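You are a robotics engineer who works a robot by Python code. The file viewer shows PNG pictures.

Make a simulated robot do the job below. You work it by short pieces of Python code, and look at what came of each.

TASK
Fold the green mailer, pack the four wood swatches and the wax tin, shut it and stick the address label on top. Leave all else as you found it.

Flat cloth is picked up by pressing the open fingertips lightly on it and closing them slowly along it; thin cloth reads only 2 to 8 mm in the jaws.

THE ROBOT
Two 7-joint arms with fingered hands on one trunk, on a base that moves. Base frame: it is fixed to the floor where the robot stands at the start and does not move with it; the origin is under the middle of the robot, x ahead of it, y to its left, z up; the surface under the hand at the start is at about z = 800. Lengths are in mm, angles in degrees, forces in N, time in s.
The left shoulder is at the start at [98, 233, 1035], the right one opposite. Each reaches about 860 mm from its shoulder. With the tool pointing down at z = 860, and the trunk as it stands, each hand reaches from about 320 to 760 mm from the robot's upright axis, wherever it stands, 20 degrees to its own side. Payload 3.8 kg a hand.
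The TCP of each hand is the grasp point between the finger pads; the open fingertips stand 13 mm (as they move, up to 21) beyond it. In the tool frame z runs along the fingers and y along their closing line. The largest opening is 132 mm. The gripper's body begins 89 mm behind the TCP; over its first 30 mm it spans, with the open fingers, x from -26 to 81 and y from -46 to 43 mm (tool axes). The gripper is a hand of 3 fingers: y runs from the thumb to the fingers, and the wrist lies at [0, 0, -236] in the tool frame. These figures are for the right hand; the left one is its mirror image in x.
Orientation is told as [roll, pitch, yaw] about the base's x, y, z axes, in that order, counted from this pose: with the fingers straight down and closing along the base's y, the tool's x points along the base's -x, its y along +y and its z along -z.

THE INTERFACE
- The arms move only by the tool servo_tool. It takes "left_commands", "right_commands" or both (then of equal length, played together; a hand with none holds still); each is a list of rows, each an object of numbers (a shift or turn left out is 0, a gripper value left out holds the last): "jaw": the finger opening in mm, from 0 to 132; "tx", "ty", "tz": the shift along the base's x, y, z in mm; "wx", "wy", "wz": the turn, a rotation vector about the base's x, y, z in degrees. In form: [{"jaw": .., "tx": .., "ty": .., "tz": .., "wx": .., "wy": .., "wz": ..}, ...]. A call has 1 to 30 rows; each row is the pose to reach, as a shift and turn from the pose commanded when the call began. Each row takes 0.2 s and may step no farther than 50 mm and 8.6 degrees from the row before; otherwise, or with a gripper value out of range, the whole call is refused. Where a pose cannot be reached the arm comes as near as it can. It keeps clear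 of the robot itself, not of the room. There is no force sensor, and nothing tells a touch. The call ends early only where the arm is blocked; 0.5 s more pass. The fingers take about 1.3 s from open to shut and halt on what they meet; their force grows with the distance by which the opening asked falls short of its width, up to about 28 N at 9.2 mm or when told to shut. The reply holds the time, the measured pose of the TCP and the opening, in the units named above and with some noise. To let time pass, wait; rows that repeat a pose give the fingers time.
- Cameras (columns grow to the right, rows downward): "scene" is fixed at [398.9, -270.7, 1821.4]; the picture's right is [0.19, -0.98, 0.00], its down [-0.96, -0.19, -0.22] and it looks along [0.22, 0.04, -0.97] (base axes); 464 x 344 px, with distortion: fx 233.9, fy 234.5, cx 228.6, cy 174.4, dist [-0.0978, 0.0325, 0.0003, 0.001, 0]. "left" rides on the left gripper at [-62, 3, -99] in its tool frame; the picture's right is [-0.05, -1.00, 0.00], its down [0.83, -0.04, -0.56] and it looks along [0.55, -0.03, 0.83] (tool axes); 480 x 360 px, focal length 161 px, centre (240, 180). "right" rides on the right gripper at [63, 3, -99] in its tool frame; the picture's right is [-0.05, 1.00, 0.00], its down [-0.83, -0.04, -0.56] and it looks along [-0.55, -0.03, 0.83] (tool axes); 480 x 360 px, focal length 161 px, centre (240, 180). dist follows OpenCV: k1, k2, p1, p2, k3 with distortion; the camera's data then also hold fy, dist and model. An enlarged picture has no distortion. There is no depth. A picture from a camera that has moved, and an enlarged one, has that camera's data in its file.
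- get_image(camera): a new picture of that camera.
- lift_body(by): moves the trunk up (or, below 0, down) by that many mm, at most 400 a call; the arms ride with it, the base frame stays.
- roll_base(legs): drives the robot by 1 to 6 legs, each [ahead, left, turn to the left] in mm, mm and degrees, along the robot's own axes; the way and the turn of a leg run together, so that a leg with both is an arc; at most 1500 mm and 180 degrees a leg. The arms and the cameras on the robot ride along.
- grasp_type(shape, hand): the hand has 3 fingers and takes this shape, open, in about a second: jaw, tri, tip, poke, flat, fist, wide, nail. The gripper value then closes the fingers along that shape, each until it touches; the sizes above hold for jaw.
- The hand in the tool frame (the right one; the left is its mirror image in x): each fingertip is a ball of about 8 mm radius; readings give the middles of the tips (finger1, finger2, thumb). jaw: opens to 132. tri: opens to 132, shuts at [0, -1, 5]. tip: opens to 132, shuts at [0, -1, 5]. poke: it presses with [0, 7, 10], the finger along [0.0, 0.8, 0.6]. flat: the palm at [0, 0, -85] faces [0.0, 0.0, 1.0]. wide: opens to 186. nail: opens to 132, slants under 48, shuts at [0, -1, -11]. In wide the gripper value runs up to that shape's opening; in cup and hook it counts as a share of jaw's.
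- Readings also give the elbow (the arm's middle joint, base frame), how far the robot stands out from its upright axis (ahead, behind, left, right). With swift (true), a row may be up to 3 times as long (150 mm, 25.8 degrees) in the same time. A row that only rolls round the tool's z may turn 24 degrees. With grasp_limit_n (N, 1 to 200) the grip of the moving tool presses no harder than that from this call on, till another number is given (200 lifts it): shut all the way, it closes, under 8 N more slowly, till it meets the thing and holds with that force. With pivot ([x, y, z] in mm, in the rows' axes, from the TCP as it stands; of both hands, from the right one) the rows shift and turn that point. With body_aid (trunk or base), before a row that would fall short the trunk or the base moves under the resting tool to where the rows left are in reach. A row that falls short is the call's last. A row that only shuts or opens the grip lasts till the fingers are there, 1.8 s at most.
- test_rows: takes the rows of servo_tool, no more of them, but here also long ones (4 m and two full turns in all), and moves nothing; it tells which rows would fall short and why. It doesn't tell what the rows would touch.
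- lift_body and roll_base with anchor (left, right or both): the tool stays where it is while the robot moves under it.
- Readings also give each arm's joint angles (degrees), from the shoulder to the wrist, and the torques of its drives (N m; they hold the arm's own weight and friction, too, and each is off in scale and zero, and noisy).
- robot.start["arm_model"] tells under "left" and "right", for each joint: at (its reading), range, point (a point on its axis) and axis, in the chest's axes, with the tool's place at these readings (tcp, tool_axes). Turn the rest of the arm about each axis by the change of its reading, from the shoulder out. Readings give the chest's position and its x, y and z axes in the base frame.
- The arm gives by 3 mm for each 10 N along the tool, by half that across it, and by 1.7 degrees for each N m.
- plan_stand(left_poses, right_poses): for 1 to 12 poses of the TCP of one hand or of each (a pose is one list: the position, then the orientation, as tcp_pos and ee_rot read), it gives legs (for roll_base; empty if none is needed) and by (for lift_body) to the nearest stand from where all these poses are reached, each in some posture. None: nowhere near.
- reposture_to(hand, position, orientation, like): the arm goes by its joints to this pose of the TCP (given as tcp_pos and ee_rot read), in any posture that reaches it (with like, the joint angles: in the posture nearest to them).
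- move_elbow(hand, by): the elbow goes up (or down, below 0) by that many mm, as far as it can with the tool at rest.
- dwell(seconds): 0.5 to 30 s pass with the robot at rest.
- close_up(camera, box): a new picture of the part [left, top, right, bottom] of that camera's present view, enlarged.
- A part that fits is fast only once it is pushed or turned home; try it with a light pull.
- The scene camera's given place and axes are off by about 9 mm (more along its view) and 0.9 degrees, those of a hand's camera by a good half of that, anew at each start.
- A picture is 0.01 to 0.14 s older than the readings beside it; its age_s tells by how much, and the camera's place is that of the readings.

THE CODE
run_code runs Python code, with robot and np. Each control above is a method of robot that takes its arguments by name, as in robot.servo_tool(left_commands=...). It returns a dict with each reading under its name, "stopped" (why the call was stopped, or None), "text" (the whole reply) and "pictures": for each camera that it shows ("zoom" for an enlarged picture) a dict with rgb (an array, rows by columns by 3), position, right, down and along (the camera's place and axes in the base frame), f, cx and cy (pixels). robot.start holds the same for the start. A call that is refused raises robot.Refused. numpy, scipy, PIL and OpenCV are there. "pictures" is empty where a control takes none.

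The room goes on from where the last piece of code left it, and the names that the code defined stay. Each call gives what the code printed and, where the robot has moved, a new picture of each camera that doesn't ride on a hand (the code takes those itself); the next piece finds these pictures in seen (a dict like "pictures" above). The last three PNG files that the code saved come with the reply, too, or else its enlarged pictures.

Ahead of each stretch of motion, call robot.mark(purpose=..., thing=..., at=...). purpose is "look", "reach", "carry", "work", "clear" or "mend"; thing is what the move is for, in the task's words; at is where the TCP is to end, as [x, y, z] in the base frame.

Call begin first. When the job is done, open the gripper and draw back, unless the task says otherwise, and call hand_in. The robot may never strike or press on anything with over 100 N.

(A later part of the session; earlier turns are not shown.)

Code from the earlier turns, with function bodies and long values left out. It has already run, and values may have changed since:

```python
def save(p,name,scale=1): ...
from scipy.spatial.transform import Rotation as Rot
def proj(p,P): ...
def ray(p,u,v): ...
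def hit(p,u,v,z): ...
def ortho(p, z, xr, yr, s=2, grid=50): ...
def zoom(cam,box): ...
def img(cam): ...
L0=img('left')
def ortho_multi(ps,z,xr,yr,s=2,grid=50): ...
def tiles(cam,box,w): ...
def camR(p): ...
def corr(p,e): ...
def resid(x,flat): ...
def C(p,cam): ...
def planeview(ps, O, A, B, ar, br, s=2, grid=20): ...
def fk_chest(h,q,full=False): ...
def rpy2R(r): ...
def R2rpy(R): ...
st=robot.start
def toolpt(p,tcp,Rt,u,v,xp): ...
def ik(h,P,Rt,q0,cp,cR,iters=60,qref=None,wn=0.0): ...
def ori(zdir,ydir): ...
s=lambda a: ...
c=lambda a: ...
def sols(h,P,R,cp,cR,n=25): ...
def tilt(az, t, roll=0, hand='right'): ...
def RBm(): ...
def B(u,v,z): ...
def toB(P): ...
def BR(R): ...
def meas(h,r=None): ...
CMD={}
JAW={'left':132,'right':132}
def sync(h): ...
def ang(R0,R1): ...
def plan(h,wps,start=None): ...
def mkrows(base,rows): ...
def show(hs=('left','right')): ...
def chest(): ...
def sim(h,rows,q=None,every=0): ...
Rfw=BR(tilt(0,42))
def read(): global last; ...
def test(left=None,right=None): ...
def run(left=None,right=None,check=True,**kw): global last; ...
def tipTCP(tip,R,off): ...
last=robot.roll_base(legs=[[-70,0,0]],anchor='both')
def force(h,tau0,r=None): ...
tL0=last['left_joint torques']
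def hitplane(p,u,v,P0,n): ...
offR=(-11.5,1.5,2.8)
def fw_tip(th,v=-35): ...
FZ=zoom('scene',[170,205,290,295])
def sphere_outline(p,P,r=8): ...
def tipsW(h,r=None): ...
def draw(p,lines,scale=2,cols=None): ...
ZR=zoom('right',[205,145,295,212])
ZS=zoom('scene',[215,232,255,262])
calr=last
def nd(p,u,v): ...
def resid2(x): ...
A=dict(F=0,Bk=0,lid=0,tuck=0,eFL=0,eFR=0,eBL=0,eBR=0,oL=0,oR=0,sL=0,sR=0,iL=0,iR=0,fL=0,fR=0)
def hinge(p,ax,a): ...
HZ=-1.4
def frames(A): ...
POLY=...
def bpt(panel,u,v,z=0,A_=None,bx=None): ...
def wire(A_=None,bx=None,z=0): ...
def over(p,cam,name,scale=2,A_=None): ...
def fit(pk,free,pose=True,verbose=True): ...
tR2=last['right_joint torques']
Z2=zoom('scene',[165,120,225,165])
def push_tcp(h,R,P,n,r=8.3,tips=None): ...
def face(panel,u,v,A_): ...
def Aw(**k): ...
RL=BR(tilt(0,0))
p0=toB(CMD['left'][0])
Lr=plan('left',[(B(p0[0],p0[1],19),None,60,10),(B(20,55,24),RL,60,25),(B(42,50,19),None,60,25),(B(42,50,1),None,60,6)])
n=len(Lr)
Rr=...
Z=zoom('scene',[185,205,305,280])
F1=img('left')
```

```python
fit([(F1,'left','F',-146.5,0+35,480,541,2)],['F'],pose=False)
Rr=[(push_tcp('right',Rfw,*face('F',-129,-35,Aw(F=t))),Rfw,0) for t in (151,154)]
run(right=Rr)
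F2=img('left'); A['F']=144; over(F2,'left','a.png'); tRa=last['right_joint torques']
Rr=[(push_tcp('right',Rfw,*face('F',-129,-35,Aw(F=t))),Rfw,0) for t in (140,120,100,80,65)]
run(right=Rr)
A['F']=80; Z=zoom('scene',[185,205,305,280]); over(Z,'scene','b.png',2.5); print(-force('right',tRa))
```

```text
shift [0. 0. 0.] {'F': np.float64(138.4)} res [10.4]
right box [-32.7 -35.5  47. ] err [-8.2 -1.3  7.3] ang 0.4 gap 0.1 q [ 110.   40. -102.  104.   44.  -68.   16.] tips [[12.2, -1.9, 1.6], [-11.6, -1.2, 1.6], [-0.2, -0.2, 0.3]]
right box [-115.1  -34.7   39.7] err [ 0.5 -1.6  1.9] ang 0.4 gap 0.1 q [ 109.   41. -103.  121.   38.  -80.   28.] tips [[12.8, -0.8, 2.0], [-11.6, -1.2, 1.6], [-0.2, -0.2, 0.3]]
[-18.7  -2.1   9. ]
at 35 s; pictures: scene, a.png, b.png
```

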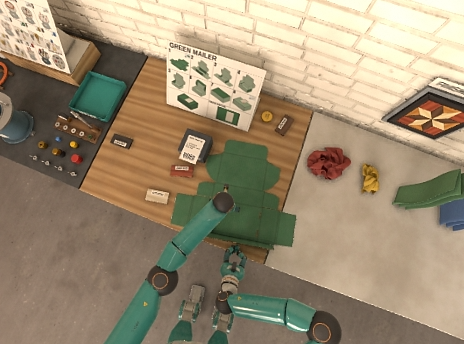

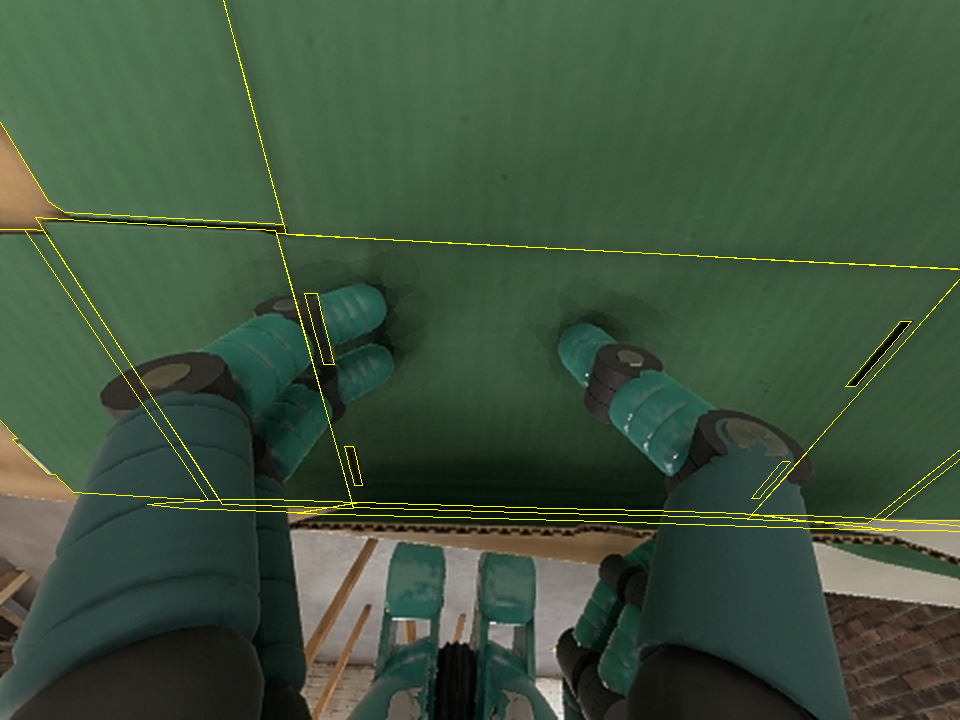

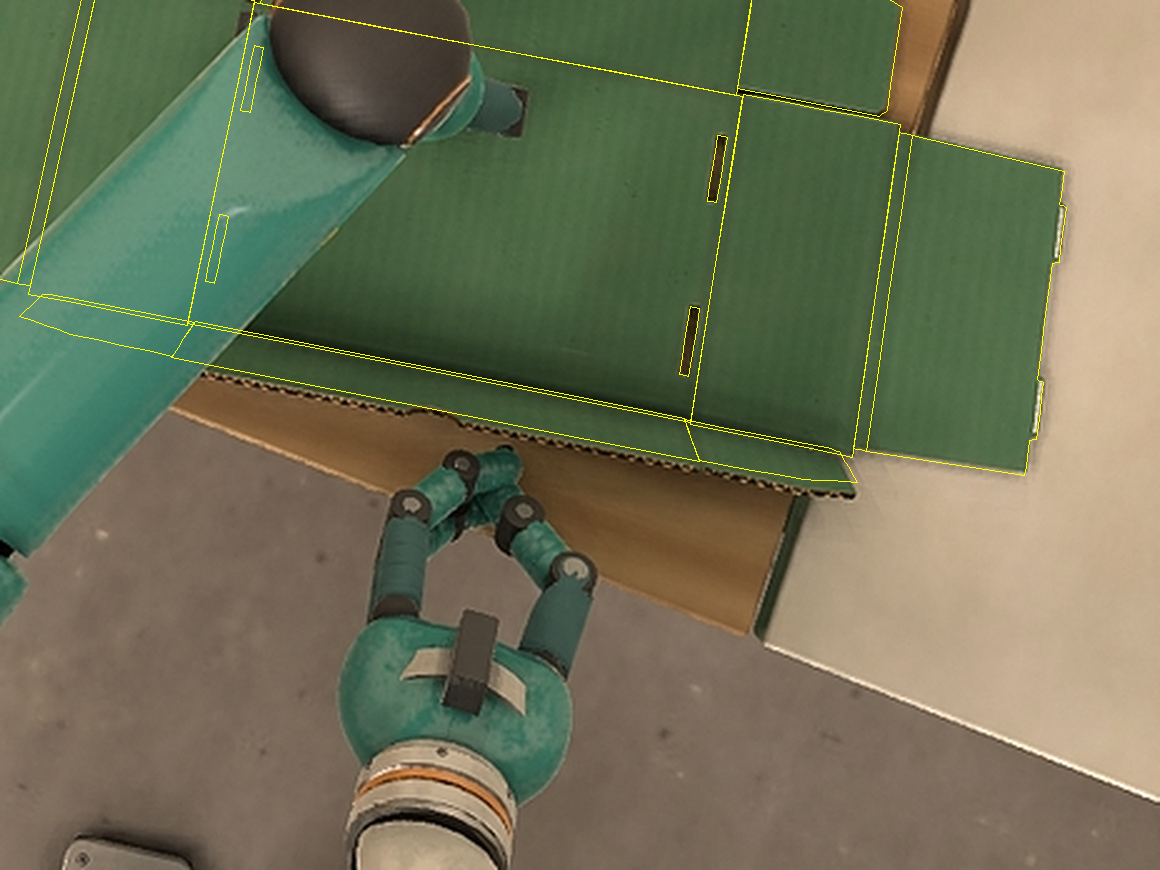

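```python
fit([(Z,'scene','F',-146.5,-112.5,697,468,2.5)],['F'],pose=False)
F3=img('left'); over(F3,'left','a.png'); R3=img('right'); over(R3,'right','b.png')
print(last['time'])
```

```text
shift [0. 0. 0.] {'F': np.float64(78.9)} res [0.6]
34.6
at 35 s; pictures: a.png, b.png
```

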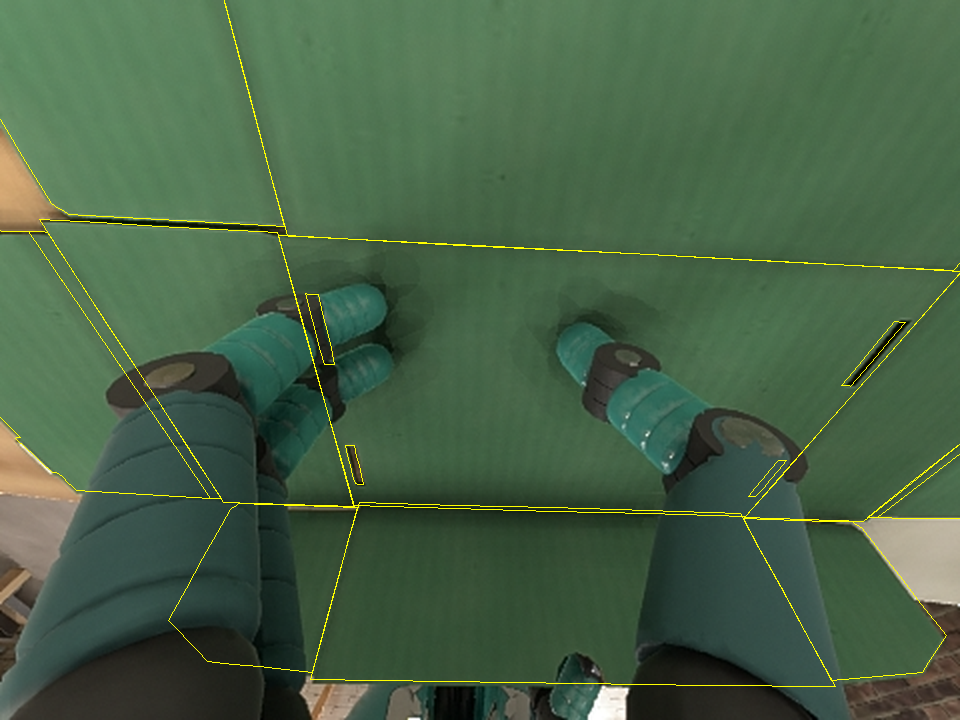

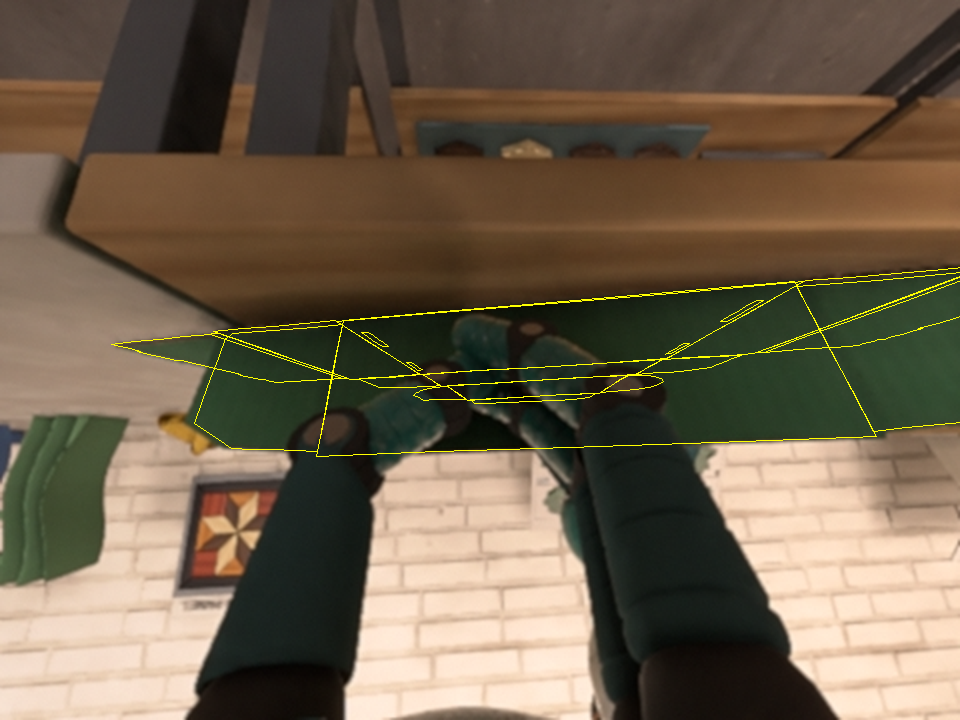

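```python
A['F']=78
P_,R_=meas('right',calr)
for n,(p,cam,u,v,xp) in dict(f_j3=(ZR,'right',848/2.5,258/2.5,22),t_j3=(ZR,'right',162/2.5,555/2.5,10),
    sf_j3=(ZS,'scene',489/2.5,247/2.5,-22),sf_j2=(ZS,'scene',337/2.5,367/2.5,-23),st_j3=(ZS,'scene',683/2.5,392/2.5,-10),st_j2=(ZS,'scene',831/2.5,561/2.5,-11),
    sf_j1=(FZ,'scene',425/2,380/2,-20),st_j1=(FZ,'scene',540/2,425/2,-8),palmL=(FZ,'scene',379/2,445/2,0),palmR=(FZ,'scene',566/2,470/2,0),blk1=(FZ,'scene',491/2,381/2,-45),blk2=(FZ,'scene',482/2,430/2,-45),ringL=(FZ,'scene',388/2,530/2,0),ringR=(FZ,'scene',520/2,560/2,0),wr=(FZ,'scene',405/2,645/2,-40)).items():
    print(n,toolpt(C(p,cam),P_,R_,u,v,xp).round(1))
P_,R_=meas('right')
for n,(u,v,xp) in dict(f_j2=(629,384,23),t_j2=(325,432,11)).items(): print(n,toolpt(C(R3,'right'),P_,R_,u/2,v/2,xp).round(1))
P_,R_=meas('left')
for n,(u,v,xp) in dict(f_j3=(289,303,-22),f_j2=(170,375,-23),t_j3=(629,357,-10),t_j2=(750,434,-11)).items(): print('L60',n,toolpt(C(F3,'left'),P_,R_,u/2,v/2,xp).round(1))
Lc=C(L0,'left'); tcp=np.array(st['left_tcp_pos']); Rt=rpy2R(st['left_ee_rot'])
for n,(u,v,xp) in dict(th_tip=(682,352,0),th_j3=(713,361,-10),th_j2=(750,436,-11),f_j3=(202,306,-22),f_j2=(142,379,-23)).items():
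    print('L132',n,toolpt(Lc,tcp,Rt,u/2,v/2,xp).round(1))
```

```text
f_j3 [ 22.   18.5 -14.4]
t_j3 [ 10.  -12.7 -17.1]
sf_j3 [-22.   18.4 -12.1]
sf_j2 [-23.   35.  -41.9]
st_j3 [-10.  -12.8 -16.9]
st_j2 [-11.  -36.7 -40.1]
sf_j1 [-20.   31.7 -91.5]
st_j1 [ -8.  -28.9 -88.5]
palmL [   0.    45.4 -119.6]
palmR [   0.   -45.8 -103.7]
blk1 [ -45.     1.7 -103.1]
blk2 [ -45.     1.3 -132.1]
ringL [  -0.    31.6 -163.4]
ringR [  -0.   -30.7 -159.3]
wr [ -40.    14.7 -242.5]
f_j2 [ 23.   35.1 -43. ]
t_j2 [ 11.  -34.6 -41.2]
L60 f_j3 [-22.   50.1 -15.2]
L60 f_j2 [-23.   54.1 -49. ]
L60 t_j3 [-10.  -45.  -16.1]
L60 t_j2 [-11.  -58.7 -46.8]
L132 th_tip [  0.  -74.6   4. ]
L132 th_j3 [-10.  -68.2 -17.3]
L132 th_j2 [-11.  -56.6 -47.7]
L132 f_j3 [-22.   69.6 -19.9]
L132 f_j2 [-23.   57.6 -50.6]
at 35 s; pictures: none, as the robot has not moved
```

```python
FJ={'f':{0:[(35,-42.5),(18.5,-13.5),(1,2.6)],5:[(38,-42.5),(25,-13.5),(10,5)],60:[(54,-49),(50,-15),(37.5,5)],132:[(60,-50),(71,-19),(74,5)]},
    't':{0:[(-36,-41),(-13,-17),(-1,1.5)],5:[(-39,-41),(-19,-16),(-11,4)],60:[(-58.7,-47),(-45,-16),(-39,3.3)],132:[(-58,-48),(-69,-17),(-75,4)]}}
def fj(k,j):
    ks=sorted(FJ[k]); a=np.array([FJ[k][q] for q in ks],float).reshape(len(ks),-1)
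    return np.array([np.interp(j,ks,a[:,i]) for i in range(6)]).reshape(3,2)
def hand_spheres(h,j,custom=None):
    g=1 if h=='right' else -1; out=[]
    for nm,k,x_ in (('f1','f',12*g),('f2','f',-12*g),('th','t',0)):
        J=np.vstack([[(31 if k=='f' else -30),-91],fj(k,j) if custom is None else custom[nm]])
        for i,(r0,r1) in enumerate([(11,11),(10,9.5),(9,8)]):
            for a in np.linspace(0,1,5):
                p=J[i]+(J[i+1]-J[i])*a; out.append((nm+('tip' if (i==2 and a==1) else '_%d'%(i+1)),x_,p[0],p[1],r0+(r1-r0)*a))
    for y in (-18,0,18):
        for z in (-113,-130): out.append(('palm',0,y,z,28))
    for z in (-155,-175): out.append(('ring',0,0,z,33))
    out+= [('wrist',0,0,-205,38),('wrist',0,0,-236,48),('blk',-38*g,0,-110,12),('blk',-38*g,0,-128,12),('cam',68*g,3,-106,16),('stalk',45*g,3,-118,9)]
    return [o[0] for o in out],np.array([o[1:4] for o in out],float),np.array([o[4] for o in out],float)
def polydist(Q,pl):
    pl=np.array(pl,float); a=pl; b=np.roll(pl,-1,0); ab=b-a
    t=np.clip(((Q[:,None,:2]-a)*ab).sum(-1)/(ab*ab).sum(-1),0,1); d=np.linalg.norm(Q[:,None,:2]-(a+t[...,None]*ab),axis=-1).min(1)
    y=Q[:,1:2]; cr=((a[:,1]>y)!=(b[:,1]>y))&(Q[:,0:1]<a[:,0]+(y-a[:,1])*ab[:,0]/np.where(ab[:,1]==0,1e-9,ab[:,1]))
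    d[cr.sum(1)%2==1]=0
    return np.hypot(d,Q[:,2]-HZ)-1.4
def clear(h,row,A_=None,lim=6,skip=(),custom=None):
    P,R,j=row; nm,S,rad=hand_spheres(h,j,custom); W=toB(P+S@R.T); T=frames(A_ or A); res={}
    for n,pl in POLY.items():
        if n in skip: continue
        Q=(W-T[n][:3,3])@T[n][:3,:3]; d=polydist(Q,pl)-rad; i=d.argmin()
        if d[i]<lim: res[n]=(nm[i],round(float(d[i]),1))
    d=W[:,2]+2.8-rad; i=d.argmin()
    if d[i]<lim: res['table']=(nm[i],round(float(d[i]),1))
    return res
def hands_gap(rl,rr):
    n1,S1,r1=hand_spheres('left',rl[2]); n2,S2,r2=hand_spheres('right',rr[2])
    d=np.linalg.norm((rl[0]+S1@rl[1].T)[:,None]-(rr[0]+S2@rr[1].T)[None],axis=-1)-r1[:,None]-r2[None]; i,k=np.unravel_index(d.argmin(),d.shape); return n1[i],n2[k],round(float(d[i,k]))
def cur(h): return (CMD[h][0],CMD[h][1],JAW[h])
TIPS0={'right':[(12,0,2.6),(-12,0,2.6),(0,-1,1.5)],'left':[(-12,0,2.6),(12,0,2.6),(0,-1,1.5)]}
def ear_rows(h,ear,es,wall0,Rf,hh=42,r=52,flex=12):
    wk='F' if ear[1]=='F' else 'Bk'; su=-1 if wk=='F' else 1; g=1 if ear[2]=='L' else -1; rows=[]; As=[]
    for e in es:
        A_=Aw(**{ear:e,wk:wall0+flex*min(1,max(e,0)/60)*c(e)}); R=BR(Rf(e))
        rows.append((push_tcp(h,R,*face(ear,su*(74+hh),g*(112.5+r),A_),tips=TIPS0[h]),R,0)); As.append(A_)
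    return rows,As
es=[-14,0,15,30,45,60,75,90,105,120,132,142]
Rf=lambda e: tilt(max(e,0)*0.9,40-max(e,0)*0.07,max(e,0)*0.6)
rows,As=ear_rows('right','eFR',es,78,Rf,flex=8)
for e,rw,A_ in zip(es,rows,As): print(e,toB(rw[0]).round(0),clear('right',rw,A_),hands_gap(cur('left'),rw))
sim('right',rows,every=2)
```

```text
-14 [-115. -161.   30.] {'eFR': ('f2tip', 0.5)} ('th_1', 'f2_2', 185)
0 [-103. -164.   32.] {'eFR': ('f2tip', 0.3)} ('th_1', 'f2_2', 179)
15 [ -88. -167.   35.] {'eFR': ('f2tip', 0.2)} ('th_1', 'f2_2', 173)
30 [ -73. -166.   38.] {'eFR': ('f2tip', 0.1)} ('th_1', 'f2_2', 165)
45 [ -60. -161.   40.] {'eFR': ('f2tip', 0.0)} ('th_1', 'f2tip', 154)
60 [ -49. -154.   41.] {'eFR': ('f2tip', -0.1)} ('th_1', 'f2tip', 141)
75 [ -42. -143.   44.] {'eFR': ('f2_2', -0.9)} ('th_1', 'f2tip', 129)
90 [ -39. -132.   47.] {'eFR': ('f2_2', -1.9)} ('th_1', 'f2tip', 116)
105 [ -38. -119.   49.] {'eFR': ('f2_2', -2.2)} ('th_1', 'f2tip', 106)
120 [ -41. -106.   50.] {'eFR': ('f2_2', -2.2)} ('th_1', 'f2tip', 98)
132 [-45. -96.  51.] {'eFR': ('f2_2', -1.9)} ('th_1', 'f2tip', 95)
142 [-49. -88.  50.] {'eFR': ('f2_2', -1.7)} ('th_1', 'th_1', 87)
0 [ 105.   66. -108.  128.   30.  -63.   16.] 0.0 16
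2 [ 102.   72. -104.  122.   35.  -46.   -1.] 0.0 22
4 [ 112.   71. -116.  107.   76.  -18.  -51.] 0.0 31
6 [  95.   66.  -88.   88.  118.  -42. -112.] 0.0 46
8 [  92.   53.  -75.   68.  121.  -68. -132.] 0.0 40
10 [  94.   41.  -70.   51.  115.  -86. -146.] 0.0 26
right n 12 worst err, margin [ 0.  15.9] end q [  95.   36.  -69.   46.  113.  -92. -151.]
at 35 s; pictures: none, as the robot has not moved
```

```python
def dens(h,rows,v=30,w=8,start=None): return plan(h,[(P,R,j,v,w) for P,R,j in rows],start)
es=[-16,0,12,24,36,48,60,72,84,96,108,120,130,138,143]
Rf=lambda e: tilt(max(e,0)*0.85,38-min(max(e,0),60)*0.13,max(e,0)*0.5)
rows,As=ear_rows('right','eFR',es,78,Rf,flex=8)
Rr=dens('right',rows,35)
print([clear('right',rw) for rw in Rr[:4]]); sim('right',Rr)
robot.mark(purpose='work',thing='green mailer front right ear',at=Rr[-1][0].tolist())
run(right=Rr)
A.update(As[-2]); Z=zoom('scene',[200,195,300,270]); over(Z,'scene','b.png',2.5); F2=img('left'); over(F2,'left','a.png')
```

```text
[{}, {}, {}, {}]
right n 18 worst err, margin [ 0.  16.3] end q [  93.   39.  -67.   52.  112.  -88. -135.]
right box [-50.3 -84.2  53. ] err [ 0.5 -0.6  1.6] ang 0.1 gap 0.1 q [ 104.   41.  -93.   53.  134.  -78. -141.] tips [[12.8, -0.8, 2.0], [-11.6, -1.2, 1.6], [-0.2, -0.2, 0.3]]
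at 39 s; pictures: scene, b.png, a.png
```

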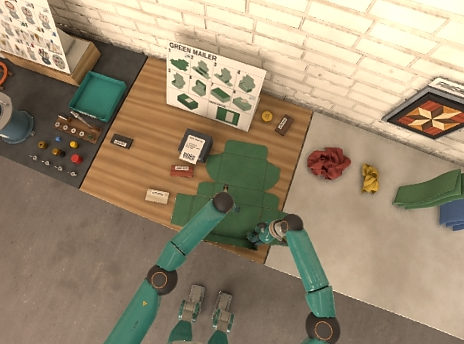

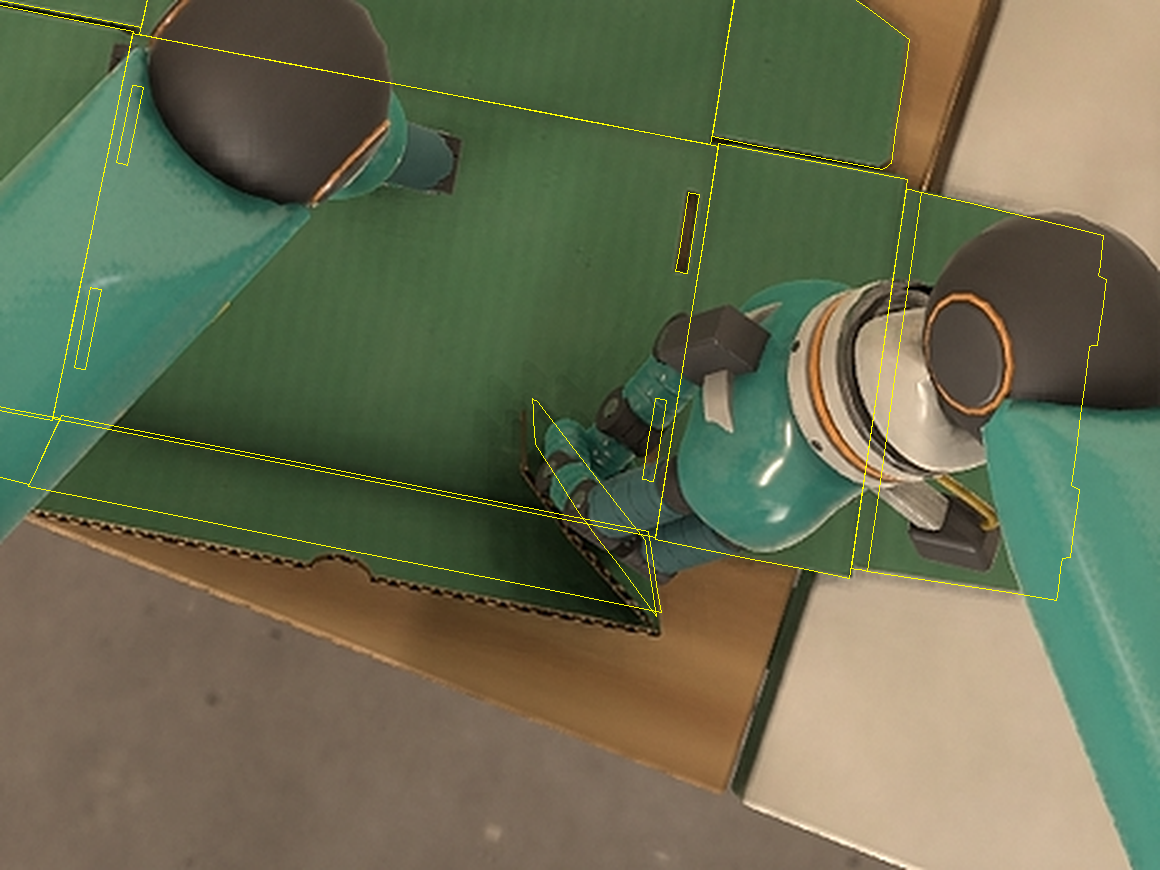

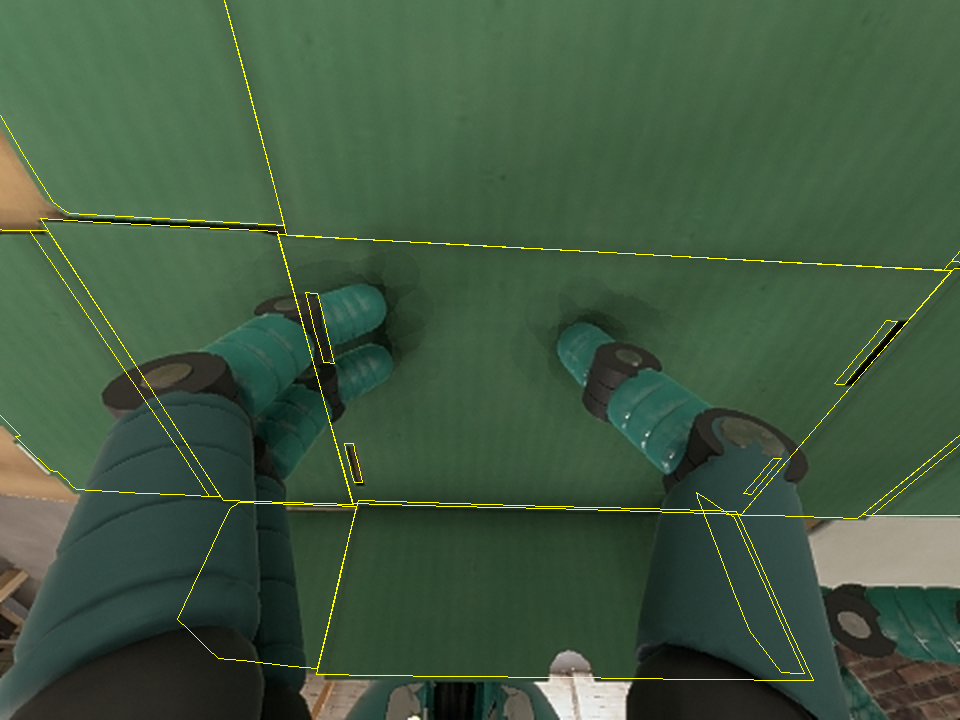

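```python
fit([(Z,'scene','F',-146.5,-112.5,658,634,2.5),(Z,'scene','eFR',-128.5,-182,521,466,2.5)],['F','eFR'],pose=False)
Rend=CMD['right'][1]
rows,As=ear_rows('right','eFR',[130,112,94,78],78,lambda e:Rf(max(e,100)),flex=4)
Rr=dens('right',rows,35); Rr+=plan('right',[(Rr[-1][0]+[10,-25,25],None,0,30)],Rr[-1])
robot.mark(purpose='clear',thing='green mailer front right ear',at=Rr[-1][0].tolist())
run(right=Rr)
A.update(F=77,eFR=78); Z=zoom('scene',[200,195,300,270]); over(Z,'scene','b.png',2.5); F2=img('left'); over(F2,'left','a.png');  over(img('right'),'right','c.png')
```

```text
shift [0. 0. 0.] {'F': np.float64(67.4), 'eFR': np.float64(143.1)} res [0.8 0.9]
right box [ -33.8 -169.4   72. ] err [-1.6 -2.2  0.3] ang 0.5 gap 0.1 q [ 104.   62.  -96.   73.  134.  -58. -127.] tips [[12.8, -0.8, 2.0], [-11.6, -1.2, 1.6], [-0.2, -0.2, 0.3]]
at 41 s; pictures: scene, b.png, a.png, c.png
```

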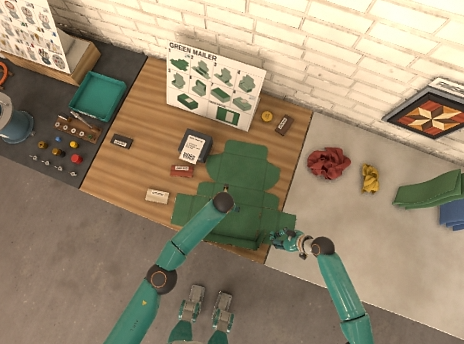

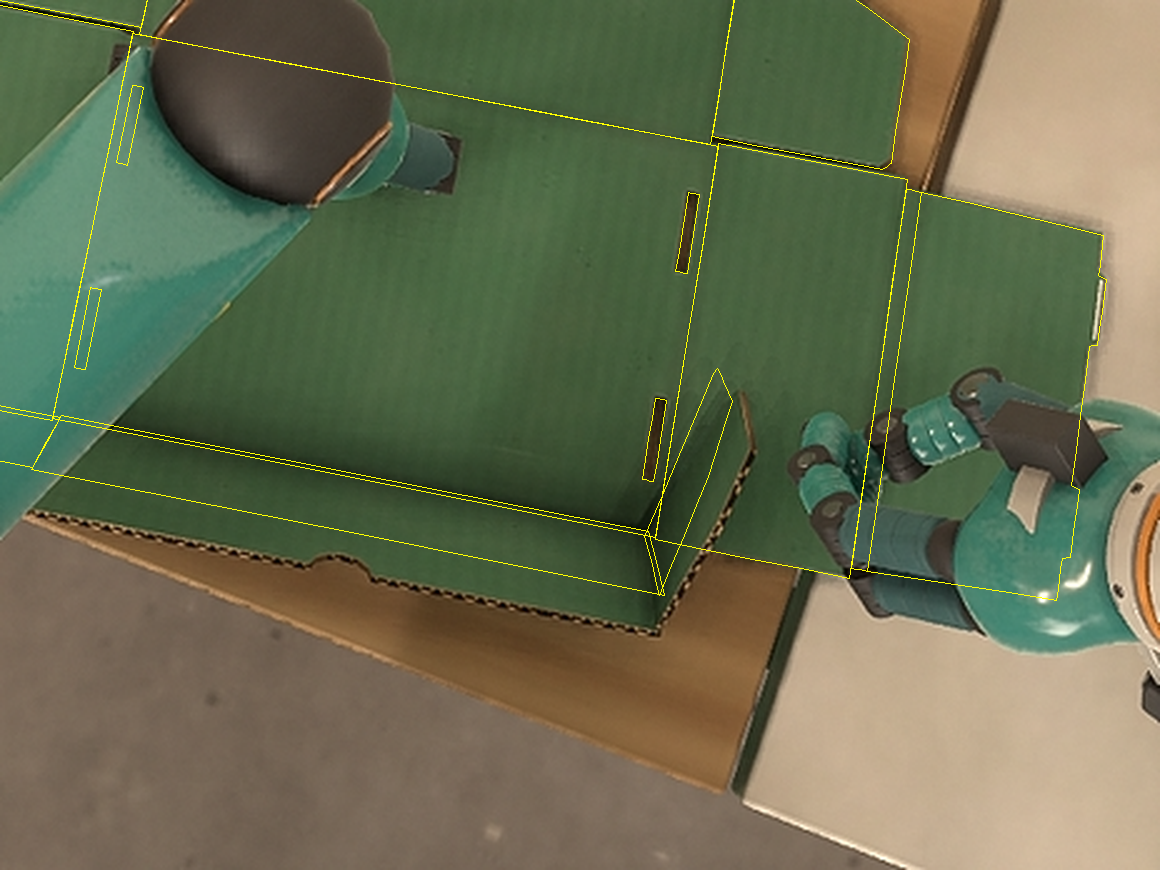

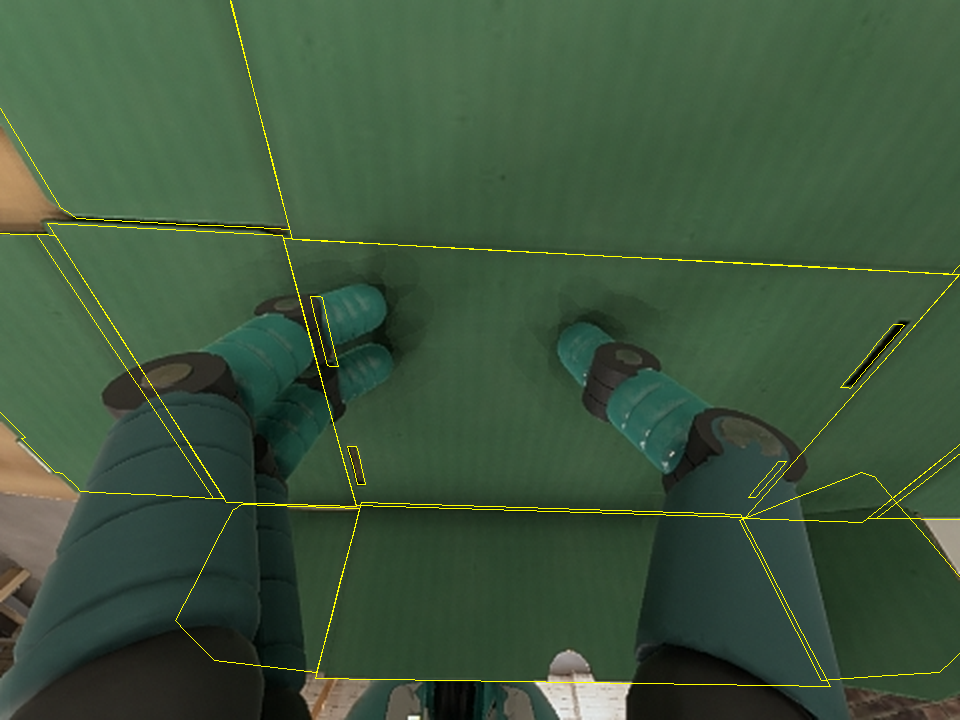

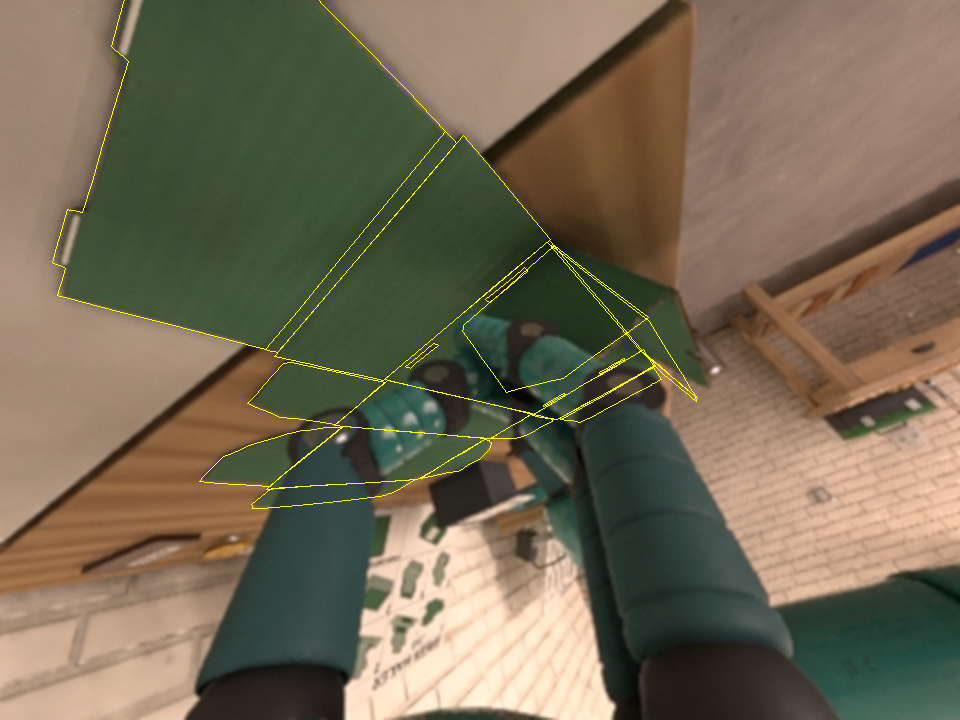

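```python
fit([(Z,'scene','F',-146.5,-112.5,658,634,2.5),(Z,'scene','eFR',-128.5,-182,743,393,2.5),(Z,'scene','eFR',-141.5,-157,754,450,2.5)],['F','eFR'],pose=False)
print(last['time'])
```

```text
shift [0. 0. 0.] {'F': np.float64(78.7), 'eFR': np.float64(73.4)} res [14.   4.4 14.2]
40.8
at 41 s; pictures: none, as the robot has not moved
```

```python
fit([(Z,'scene','F',-146.5,-112.5,658,634,2.5),(Z,'scene','eFR',-80,-182,743,393,2.5),(Z,'scene','eFR',-128.5,-182,754,450,2.5)],['F','eFR'],pose=False)
```

```text
shift [0. 0. 0.] {'F': np.float64(66.8), 'eFR': np.float64(71.4)} res [0.4 0.3 0.1]
at 41 s; pictures: none, as the robot has not moved
```

```python
def rotB(ax,a): return Rot.from_rotvec(RBm()@np.array(ax,float)*np.radians(a)).as_matrix()
RLh=rotB((1,0,0),4.5)@BR(tilt(0,25))
TIPS60={'left':[(-12,37.5,5),(12,37.5,5),(0,-39,3.4)],'right':[(12,37.5,5),(-12,37.5,5),(0,-39,3.4)]}
print((np.array(TIPS60['left'])@RLh.T)@RBm())
PLh=B(-25,40,16)
print(clear('left',(PLh,RLh,60),Aw(Bk=112),lim=25))
Lr=plan('left',[(B(42,50,22),None,60,12),(B(-25,40,35),RLh,60,25,6)])
Rn=BR(tilt(0,0,-35))
Rr=plan('right',[(B(-10,-175,110),BR(tilt(85,20,25)),0,30),(B(45,-140,110),Rn,0,30,8.4)])
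robot.mark(purpose='reach',thing='green mailer lid and back wall',at=B(181,-152,60).tolist())
sim('left',Lr); sim('right',Rr); print([hands_gap(Lr[min(i,len(Lr)-1)],r_)[2] for i,r_ in enumerate(Rr)])
run(left=Lr,right=Rr)
```

```text
[[ 12.98878475  37.3420415    3.48043203]
 [ -8.76260214  38.13783942  -6.63113927]
 [  1.43690209 -38.63800851  -6.13185214]]
{'base': ('f2tip', 1.4), 'F': ('blk', 20.9), 'lid': ('cam', 5.6), 'table': ('f2tip', 4.2)}
left n 7 worst err, margin [ 0.  19.1] end q [ 108.   36.  -93.   89. -114.   73.   -3.]
right n 12 worst err, margin [ 0.  27.3] end q [110.  30. -84.  33. 100. -88. -33.]
[146, 146, 140, 137, 129, 125, 122, 119, 118, 117, 110, 103]
left box [-24.   42.8  35.7] err [1.  2.8 0.7] ang 0.3 gap 60.8 q [ 104.   36.  -87.   89. -117.   77.   -5.] tips [[-11.1, 38.7, 4.9], [12.0, 37.9, 5.5], [0.4, -39.9, 4.8]]
right box [  44.3 -139.9  110.3] err [-0.7  0.1  0.3] ang 0.2 gap 0.1 q [ 120.   29. -119.   35.  133.  -78.  -37.] tips [[12.8, -0.8, 2.0], [-11.6, -1.2, 1.6], [-0.2, -0.2, 0.3]]
at 44 s; pictures: scene
```

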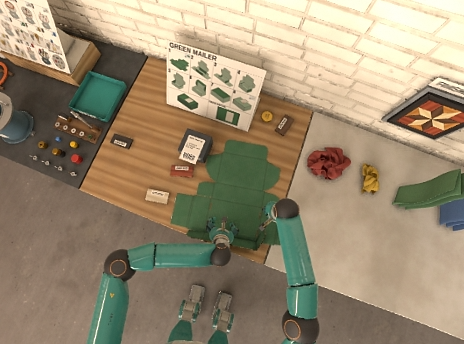

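```python
def info(): print([l for l in last['text'].split('\n') if not l.startswith(('left_','right_'))])
last=robot.roll_base(legs=[[150,-35,4]],anchor='left'); info(); sync('left'); sync('right')
last=robot.grasp_type(shape='nail',hand='right'); JAW['right']=132; show()
save(img('right'),'a.png',2)
```

```text
['time: 48.2', 'trunk travel left (down, up): [-427.0, 55.0]', 'robot x, y, heading: [-50.9, -291.0, 0.3]', 'stands out: [717.0, 280.0, 373.0, 307.0]', 'chest position: [-27.5, -291.6, 1129.6]', 'chest axes: [[0.9413, 0.0069, -0.3375], [-0.0073, 1.0, 0.0001], [0.3374, 0.0024, 0.9413]]']
left box [-23.3  40.5  35. ] err [0.  0.1 0.2] ang 0.0 gap 60.8 q [ 102.   40.  -88.  121. -122.   88.   17.] tips [[-11.1, 38.7, 4.9], [12.0, 37.9, 5.5], [0.4, -39.9, 4.8]]
right box [ 203.4 -136.7  109.8] err [-0.1 -0.1  0.2] ang 0.0 gap 121.2 q [ 120.   29. -119.   35.  133.  -78.  -37.] tips [[11.9, 64.3, 7.4], [-11.8, 65.1, 8.5], [-0.2, -69.5, 6.0]]
at 49 s; pictures: scene, a.png
```

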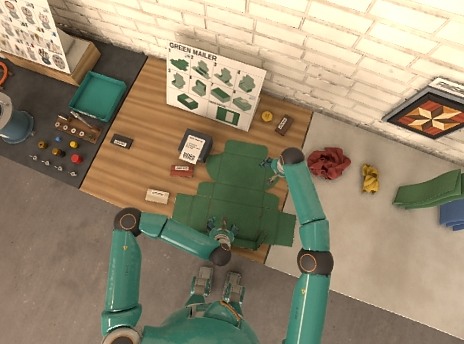

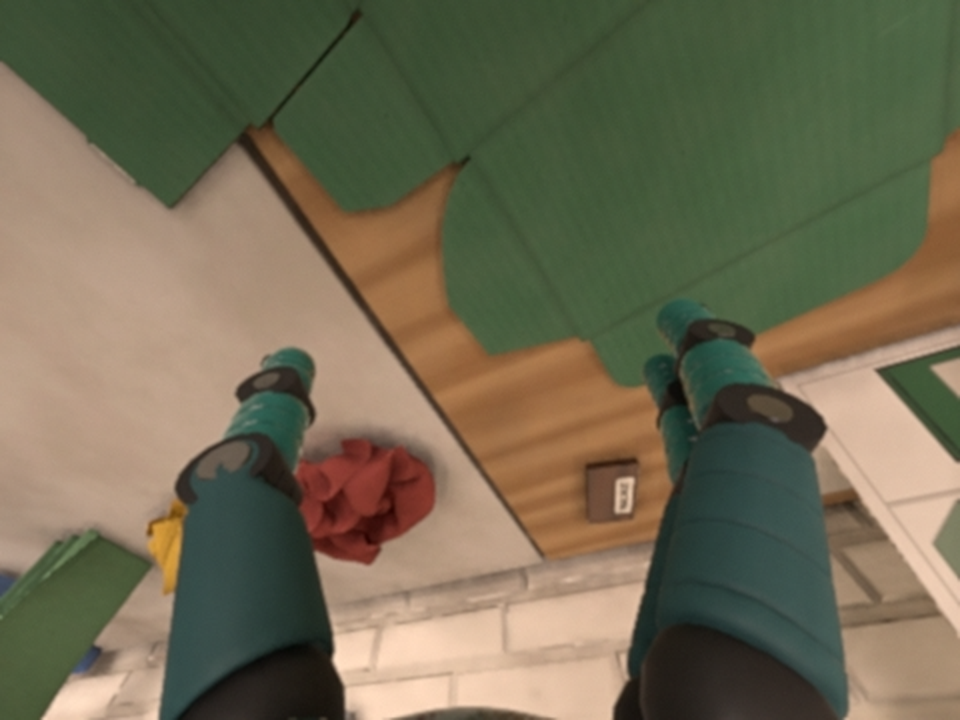

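```python
tL0=last['left_joint torques']
Lr=plan('left',[(B(-25,40,20),RLh,60,8),(B(-25,40,3),None,60,5)])
Rr=plan('right',[(B(188,-142,45),Rn,40,15),(B(188,-142,30),Rn,40,8)])
sim('right',Rr)
run(left=Lr,right=Rr); print(force('left',tL0))
Zr=zoom('right',[150,120,330,255]); over(Zr,'right','a.png',2.5); over(img('right'),'right','b.png'); Zl=zoom('left',[380,0,480,90]); save(img('left'),'c.png',2)
```

```text
right n 7 worst err, margin [ 0.  35.5] end q [105.  33. -89.  43. 102. -78. -24.]
left box [-27.4  37.7  16.2] err [-2.4 -2.3 13.2] ang 1.1 gap 60.4 q [ 100.   39.  -89.  120. -126.   87.   18.] tips [[-11.1, 38.7, 4.9], [11.7, 39.4, 5.2], [0.0, -38.4, 3.0]]
right box [ 187.4 -140.6   29.5] err [-0.6  1.4 -0.5] ang 0.5 gap 44.8 q [ 115.   30. -120.   43.  131.  -67.  -30.] tips [[12.3, 26.0, -12.3], [-12.2, 25.5, -11.1], [0.1, -33.1, -6.9]]
[-0.3  0.6 31.2]
at 51 s; pictures: scene, a.png, b.png, c.png
```

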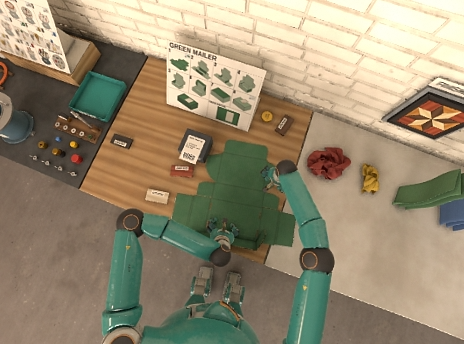

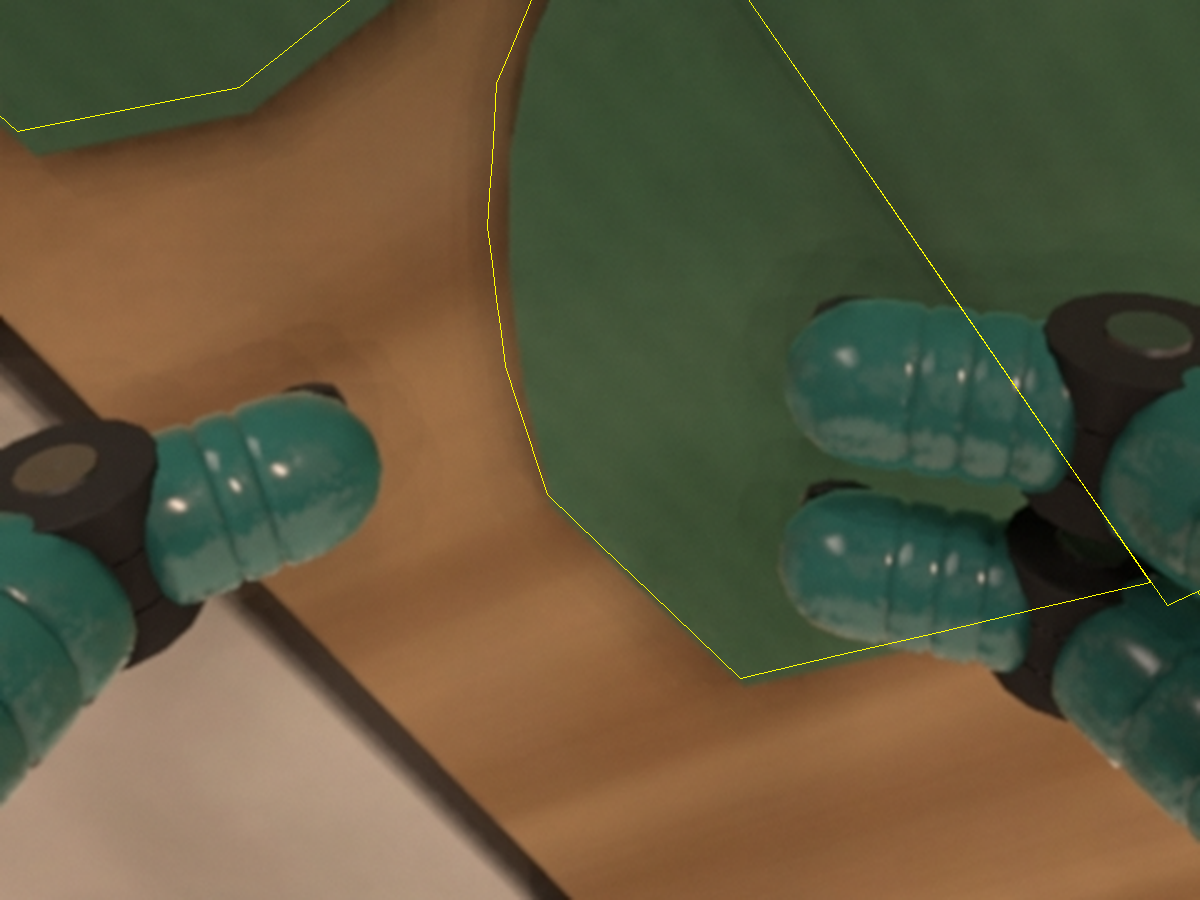

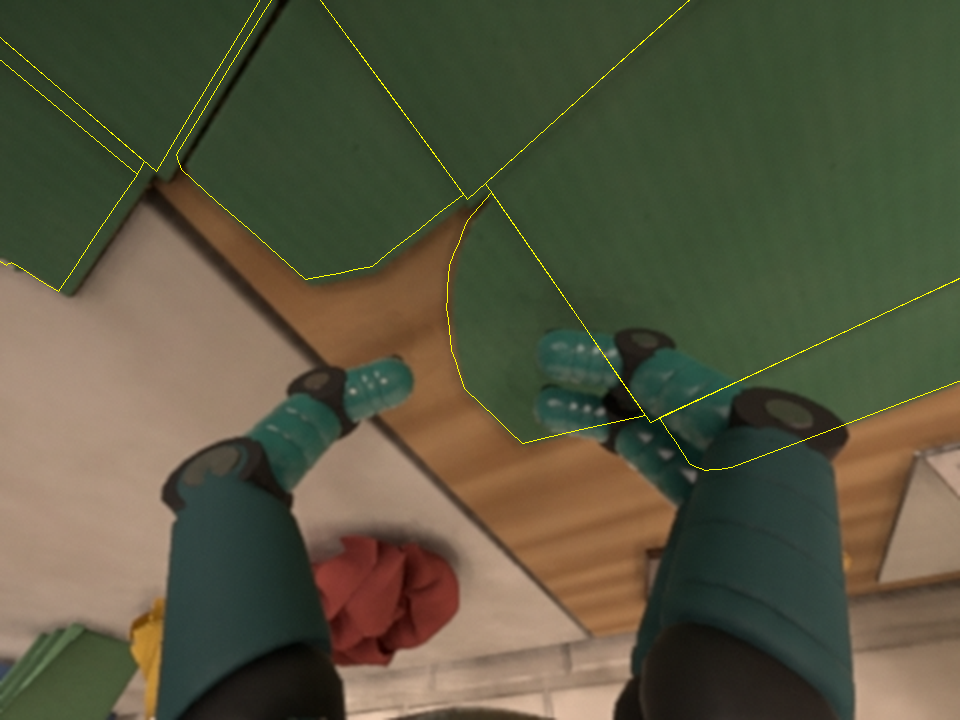

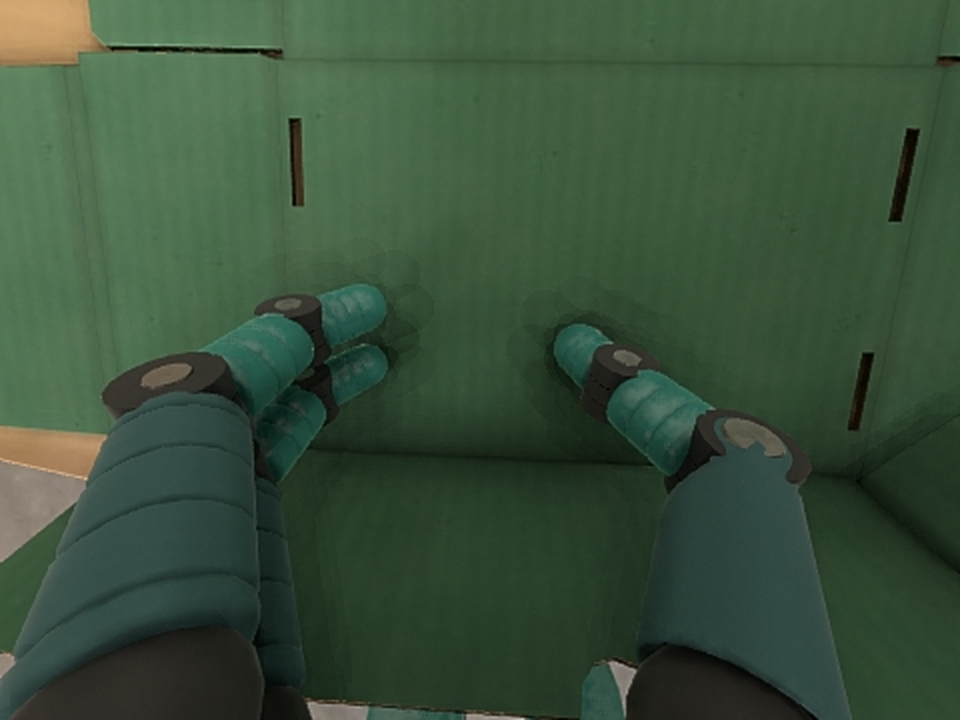

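```python
P_,R_=meas('right'); Zc=C(Zr,'right'); Zr2=zoom('right',[150,120,330,255]); R4=img('right')
for n,(p,u,v,xp) in dict(t_j3=(Zr,55/2.5,470/2.5,10),t_tip=(Zr,305/2.5,470/2.5,0),t_nail=(Zr,335/2.5,388/2.5,5),f_j3=(Zr,1148/2.5,334/2.5,22),f_tip=(Zr,868/2.5,380/2.5,12),f_nail=(Zr,822/2.5,302/2.5,17),t_j2=(R4,215/2,463/2,11),f_j2=(R4,790/2,411/2,23)).items():
    print(n,toolpt(C(p,'right'),P_,R_,u,v,xp).round(1))
for u,v in [(512,230),(520,350),(548,492),(742,680)]: print(toB(hit(Zc,u/2.5,v/2.5,803.1)).round(1),toolpt(Zc,P_,R_,u/2.5,v/2.5,0).round(1)*0,(R_.T@(hit(Zc,u/2.5,v/2.5,803.1)-P_)).round(1))
save(Zr2,'a.png',2.5)
```

```text
t_j3 [ 10.  -46.6 -20.1]
t_tip [  0.  -29.1  -8.4]
t_nail [  5.  -26.5  -0.9]
f_j3 [ 22.   43.6 -26.6]
f_tip [ 12.   25.9 -15.5]
f_nail [17.  22.5 -9.8]
t_j2 [ 11.  -55.8 -50.1]
f_j2 [ 23.   56.6 -54.3]
[ 175.3 -143.9    0. ] [ 0. -0.  0.] [ 8.2 -9.5 29.4]
[ 189.5 -154.7    0. ] [ 0. -0.  0.] [ -9.5 -10.4  29.6]
[ 210.8 -167.6    0. ] [ 0. -0. -0.] [-34.4  -8.9  29.7]
[ 262.7 -168.     0. ] [ 0.  0. -0.] [-77.3  20.4  30. ]
at 51 s; pictures: a.png
```

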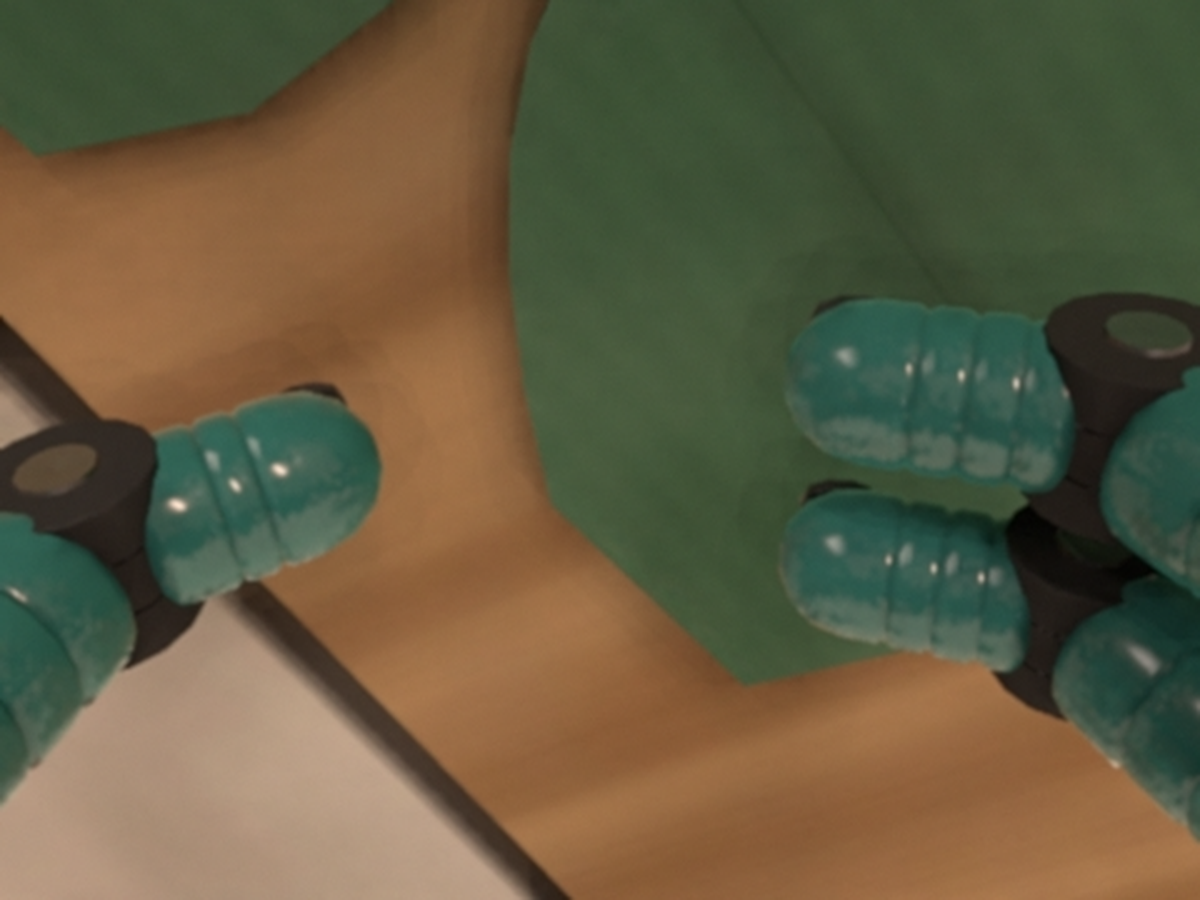

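```python
yd=np.array([s(35),c(35),0])   # closing direction in the box frame (thumb -> fingers)
Rn2=BR(tilt(55,5,-35))
Lr=plan('left',[(B(-26,39,7),None,60,4)])
Pn=np.array([188,-142,0])+yd*6
Rr=plan('right',[(B(Pn[0],Pn[1],10),Rn2,40,8),(B(Pn[0],Pn[1],3),None,40,3)])
robot.mark(purpose='reach',thing='green mailer lid flap',at=Rr[-1][0].tolist())
run(left=Lr,right=Rr); tR0=last['right_joint torques']; print(tR0)
Zr=zoom('right',[150,120,330,255]); save(Zr,'a.png',2.5)
```

```text
left box [-27.5  38.5  18.1] err [-1.5 -0.5 11.1] ang 0.8 gap 59.2 q [ 100.   38.  -89.  120. -126.   88.   18.] tips [[-11.1, 38.7, 4.9], [12.2, 37.4, 6.0], [0.3, -38.0, 4.0]]
right box [ 190.8 -136.2    3.1] err [-0.7  0.8  0.1] ang 0.2 gap 39.9 q [ 112.   33. -119.   47.  130.  -60.  -29.] tips [[12.4, 27.4, -11.5], [-12.5, 28.1, -10.6], [0.3, -28.4, -12.3]]
[19.36, 4.3, 3.46, -3.15, 0.16, 0.08, 0.1]
at 53 s; pictures: scene, a.png
```

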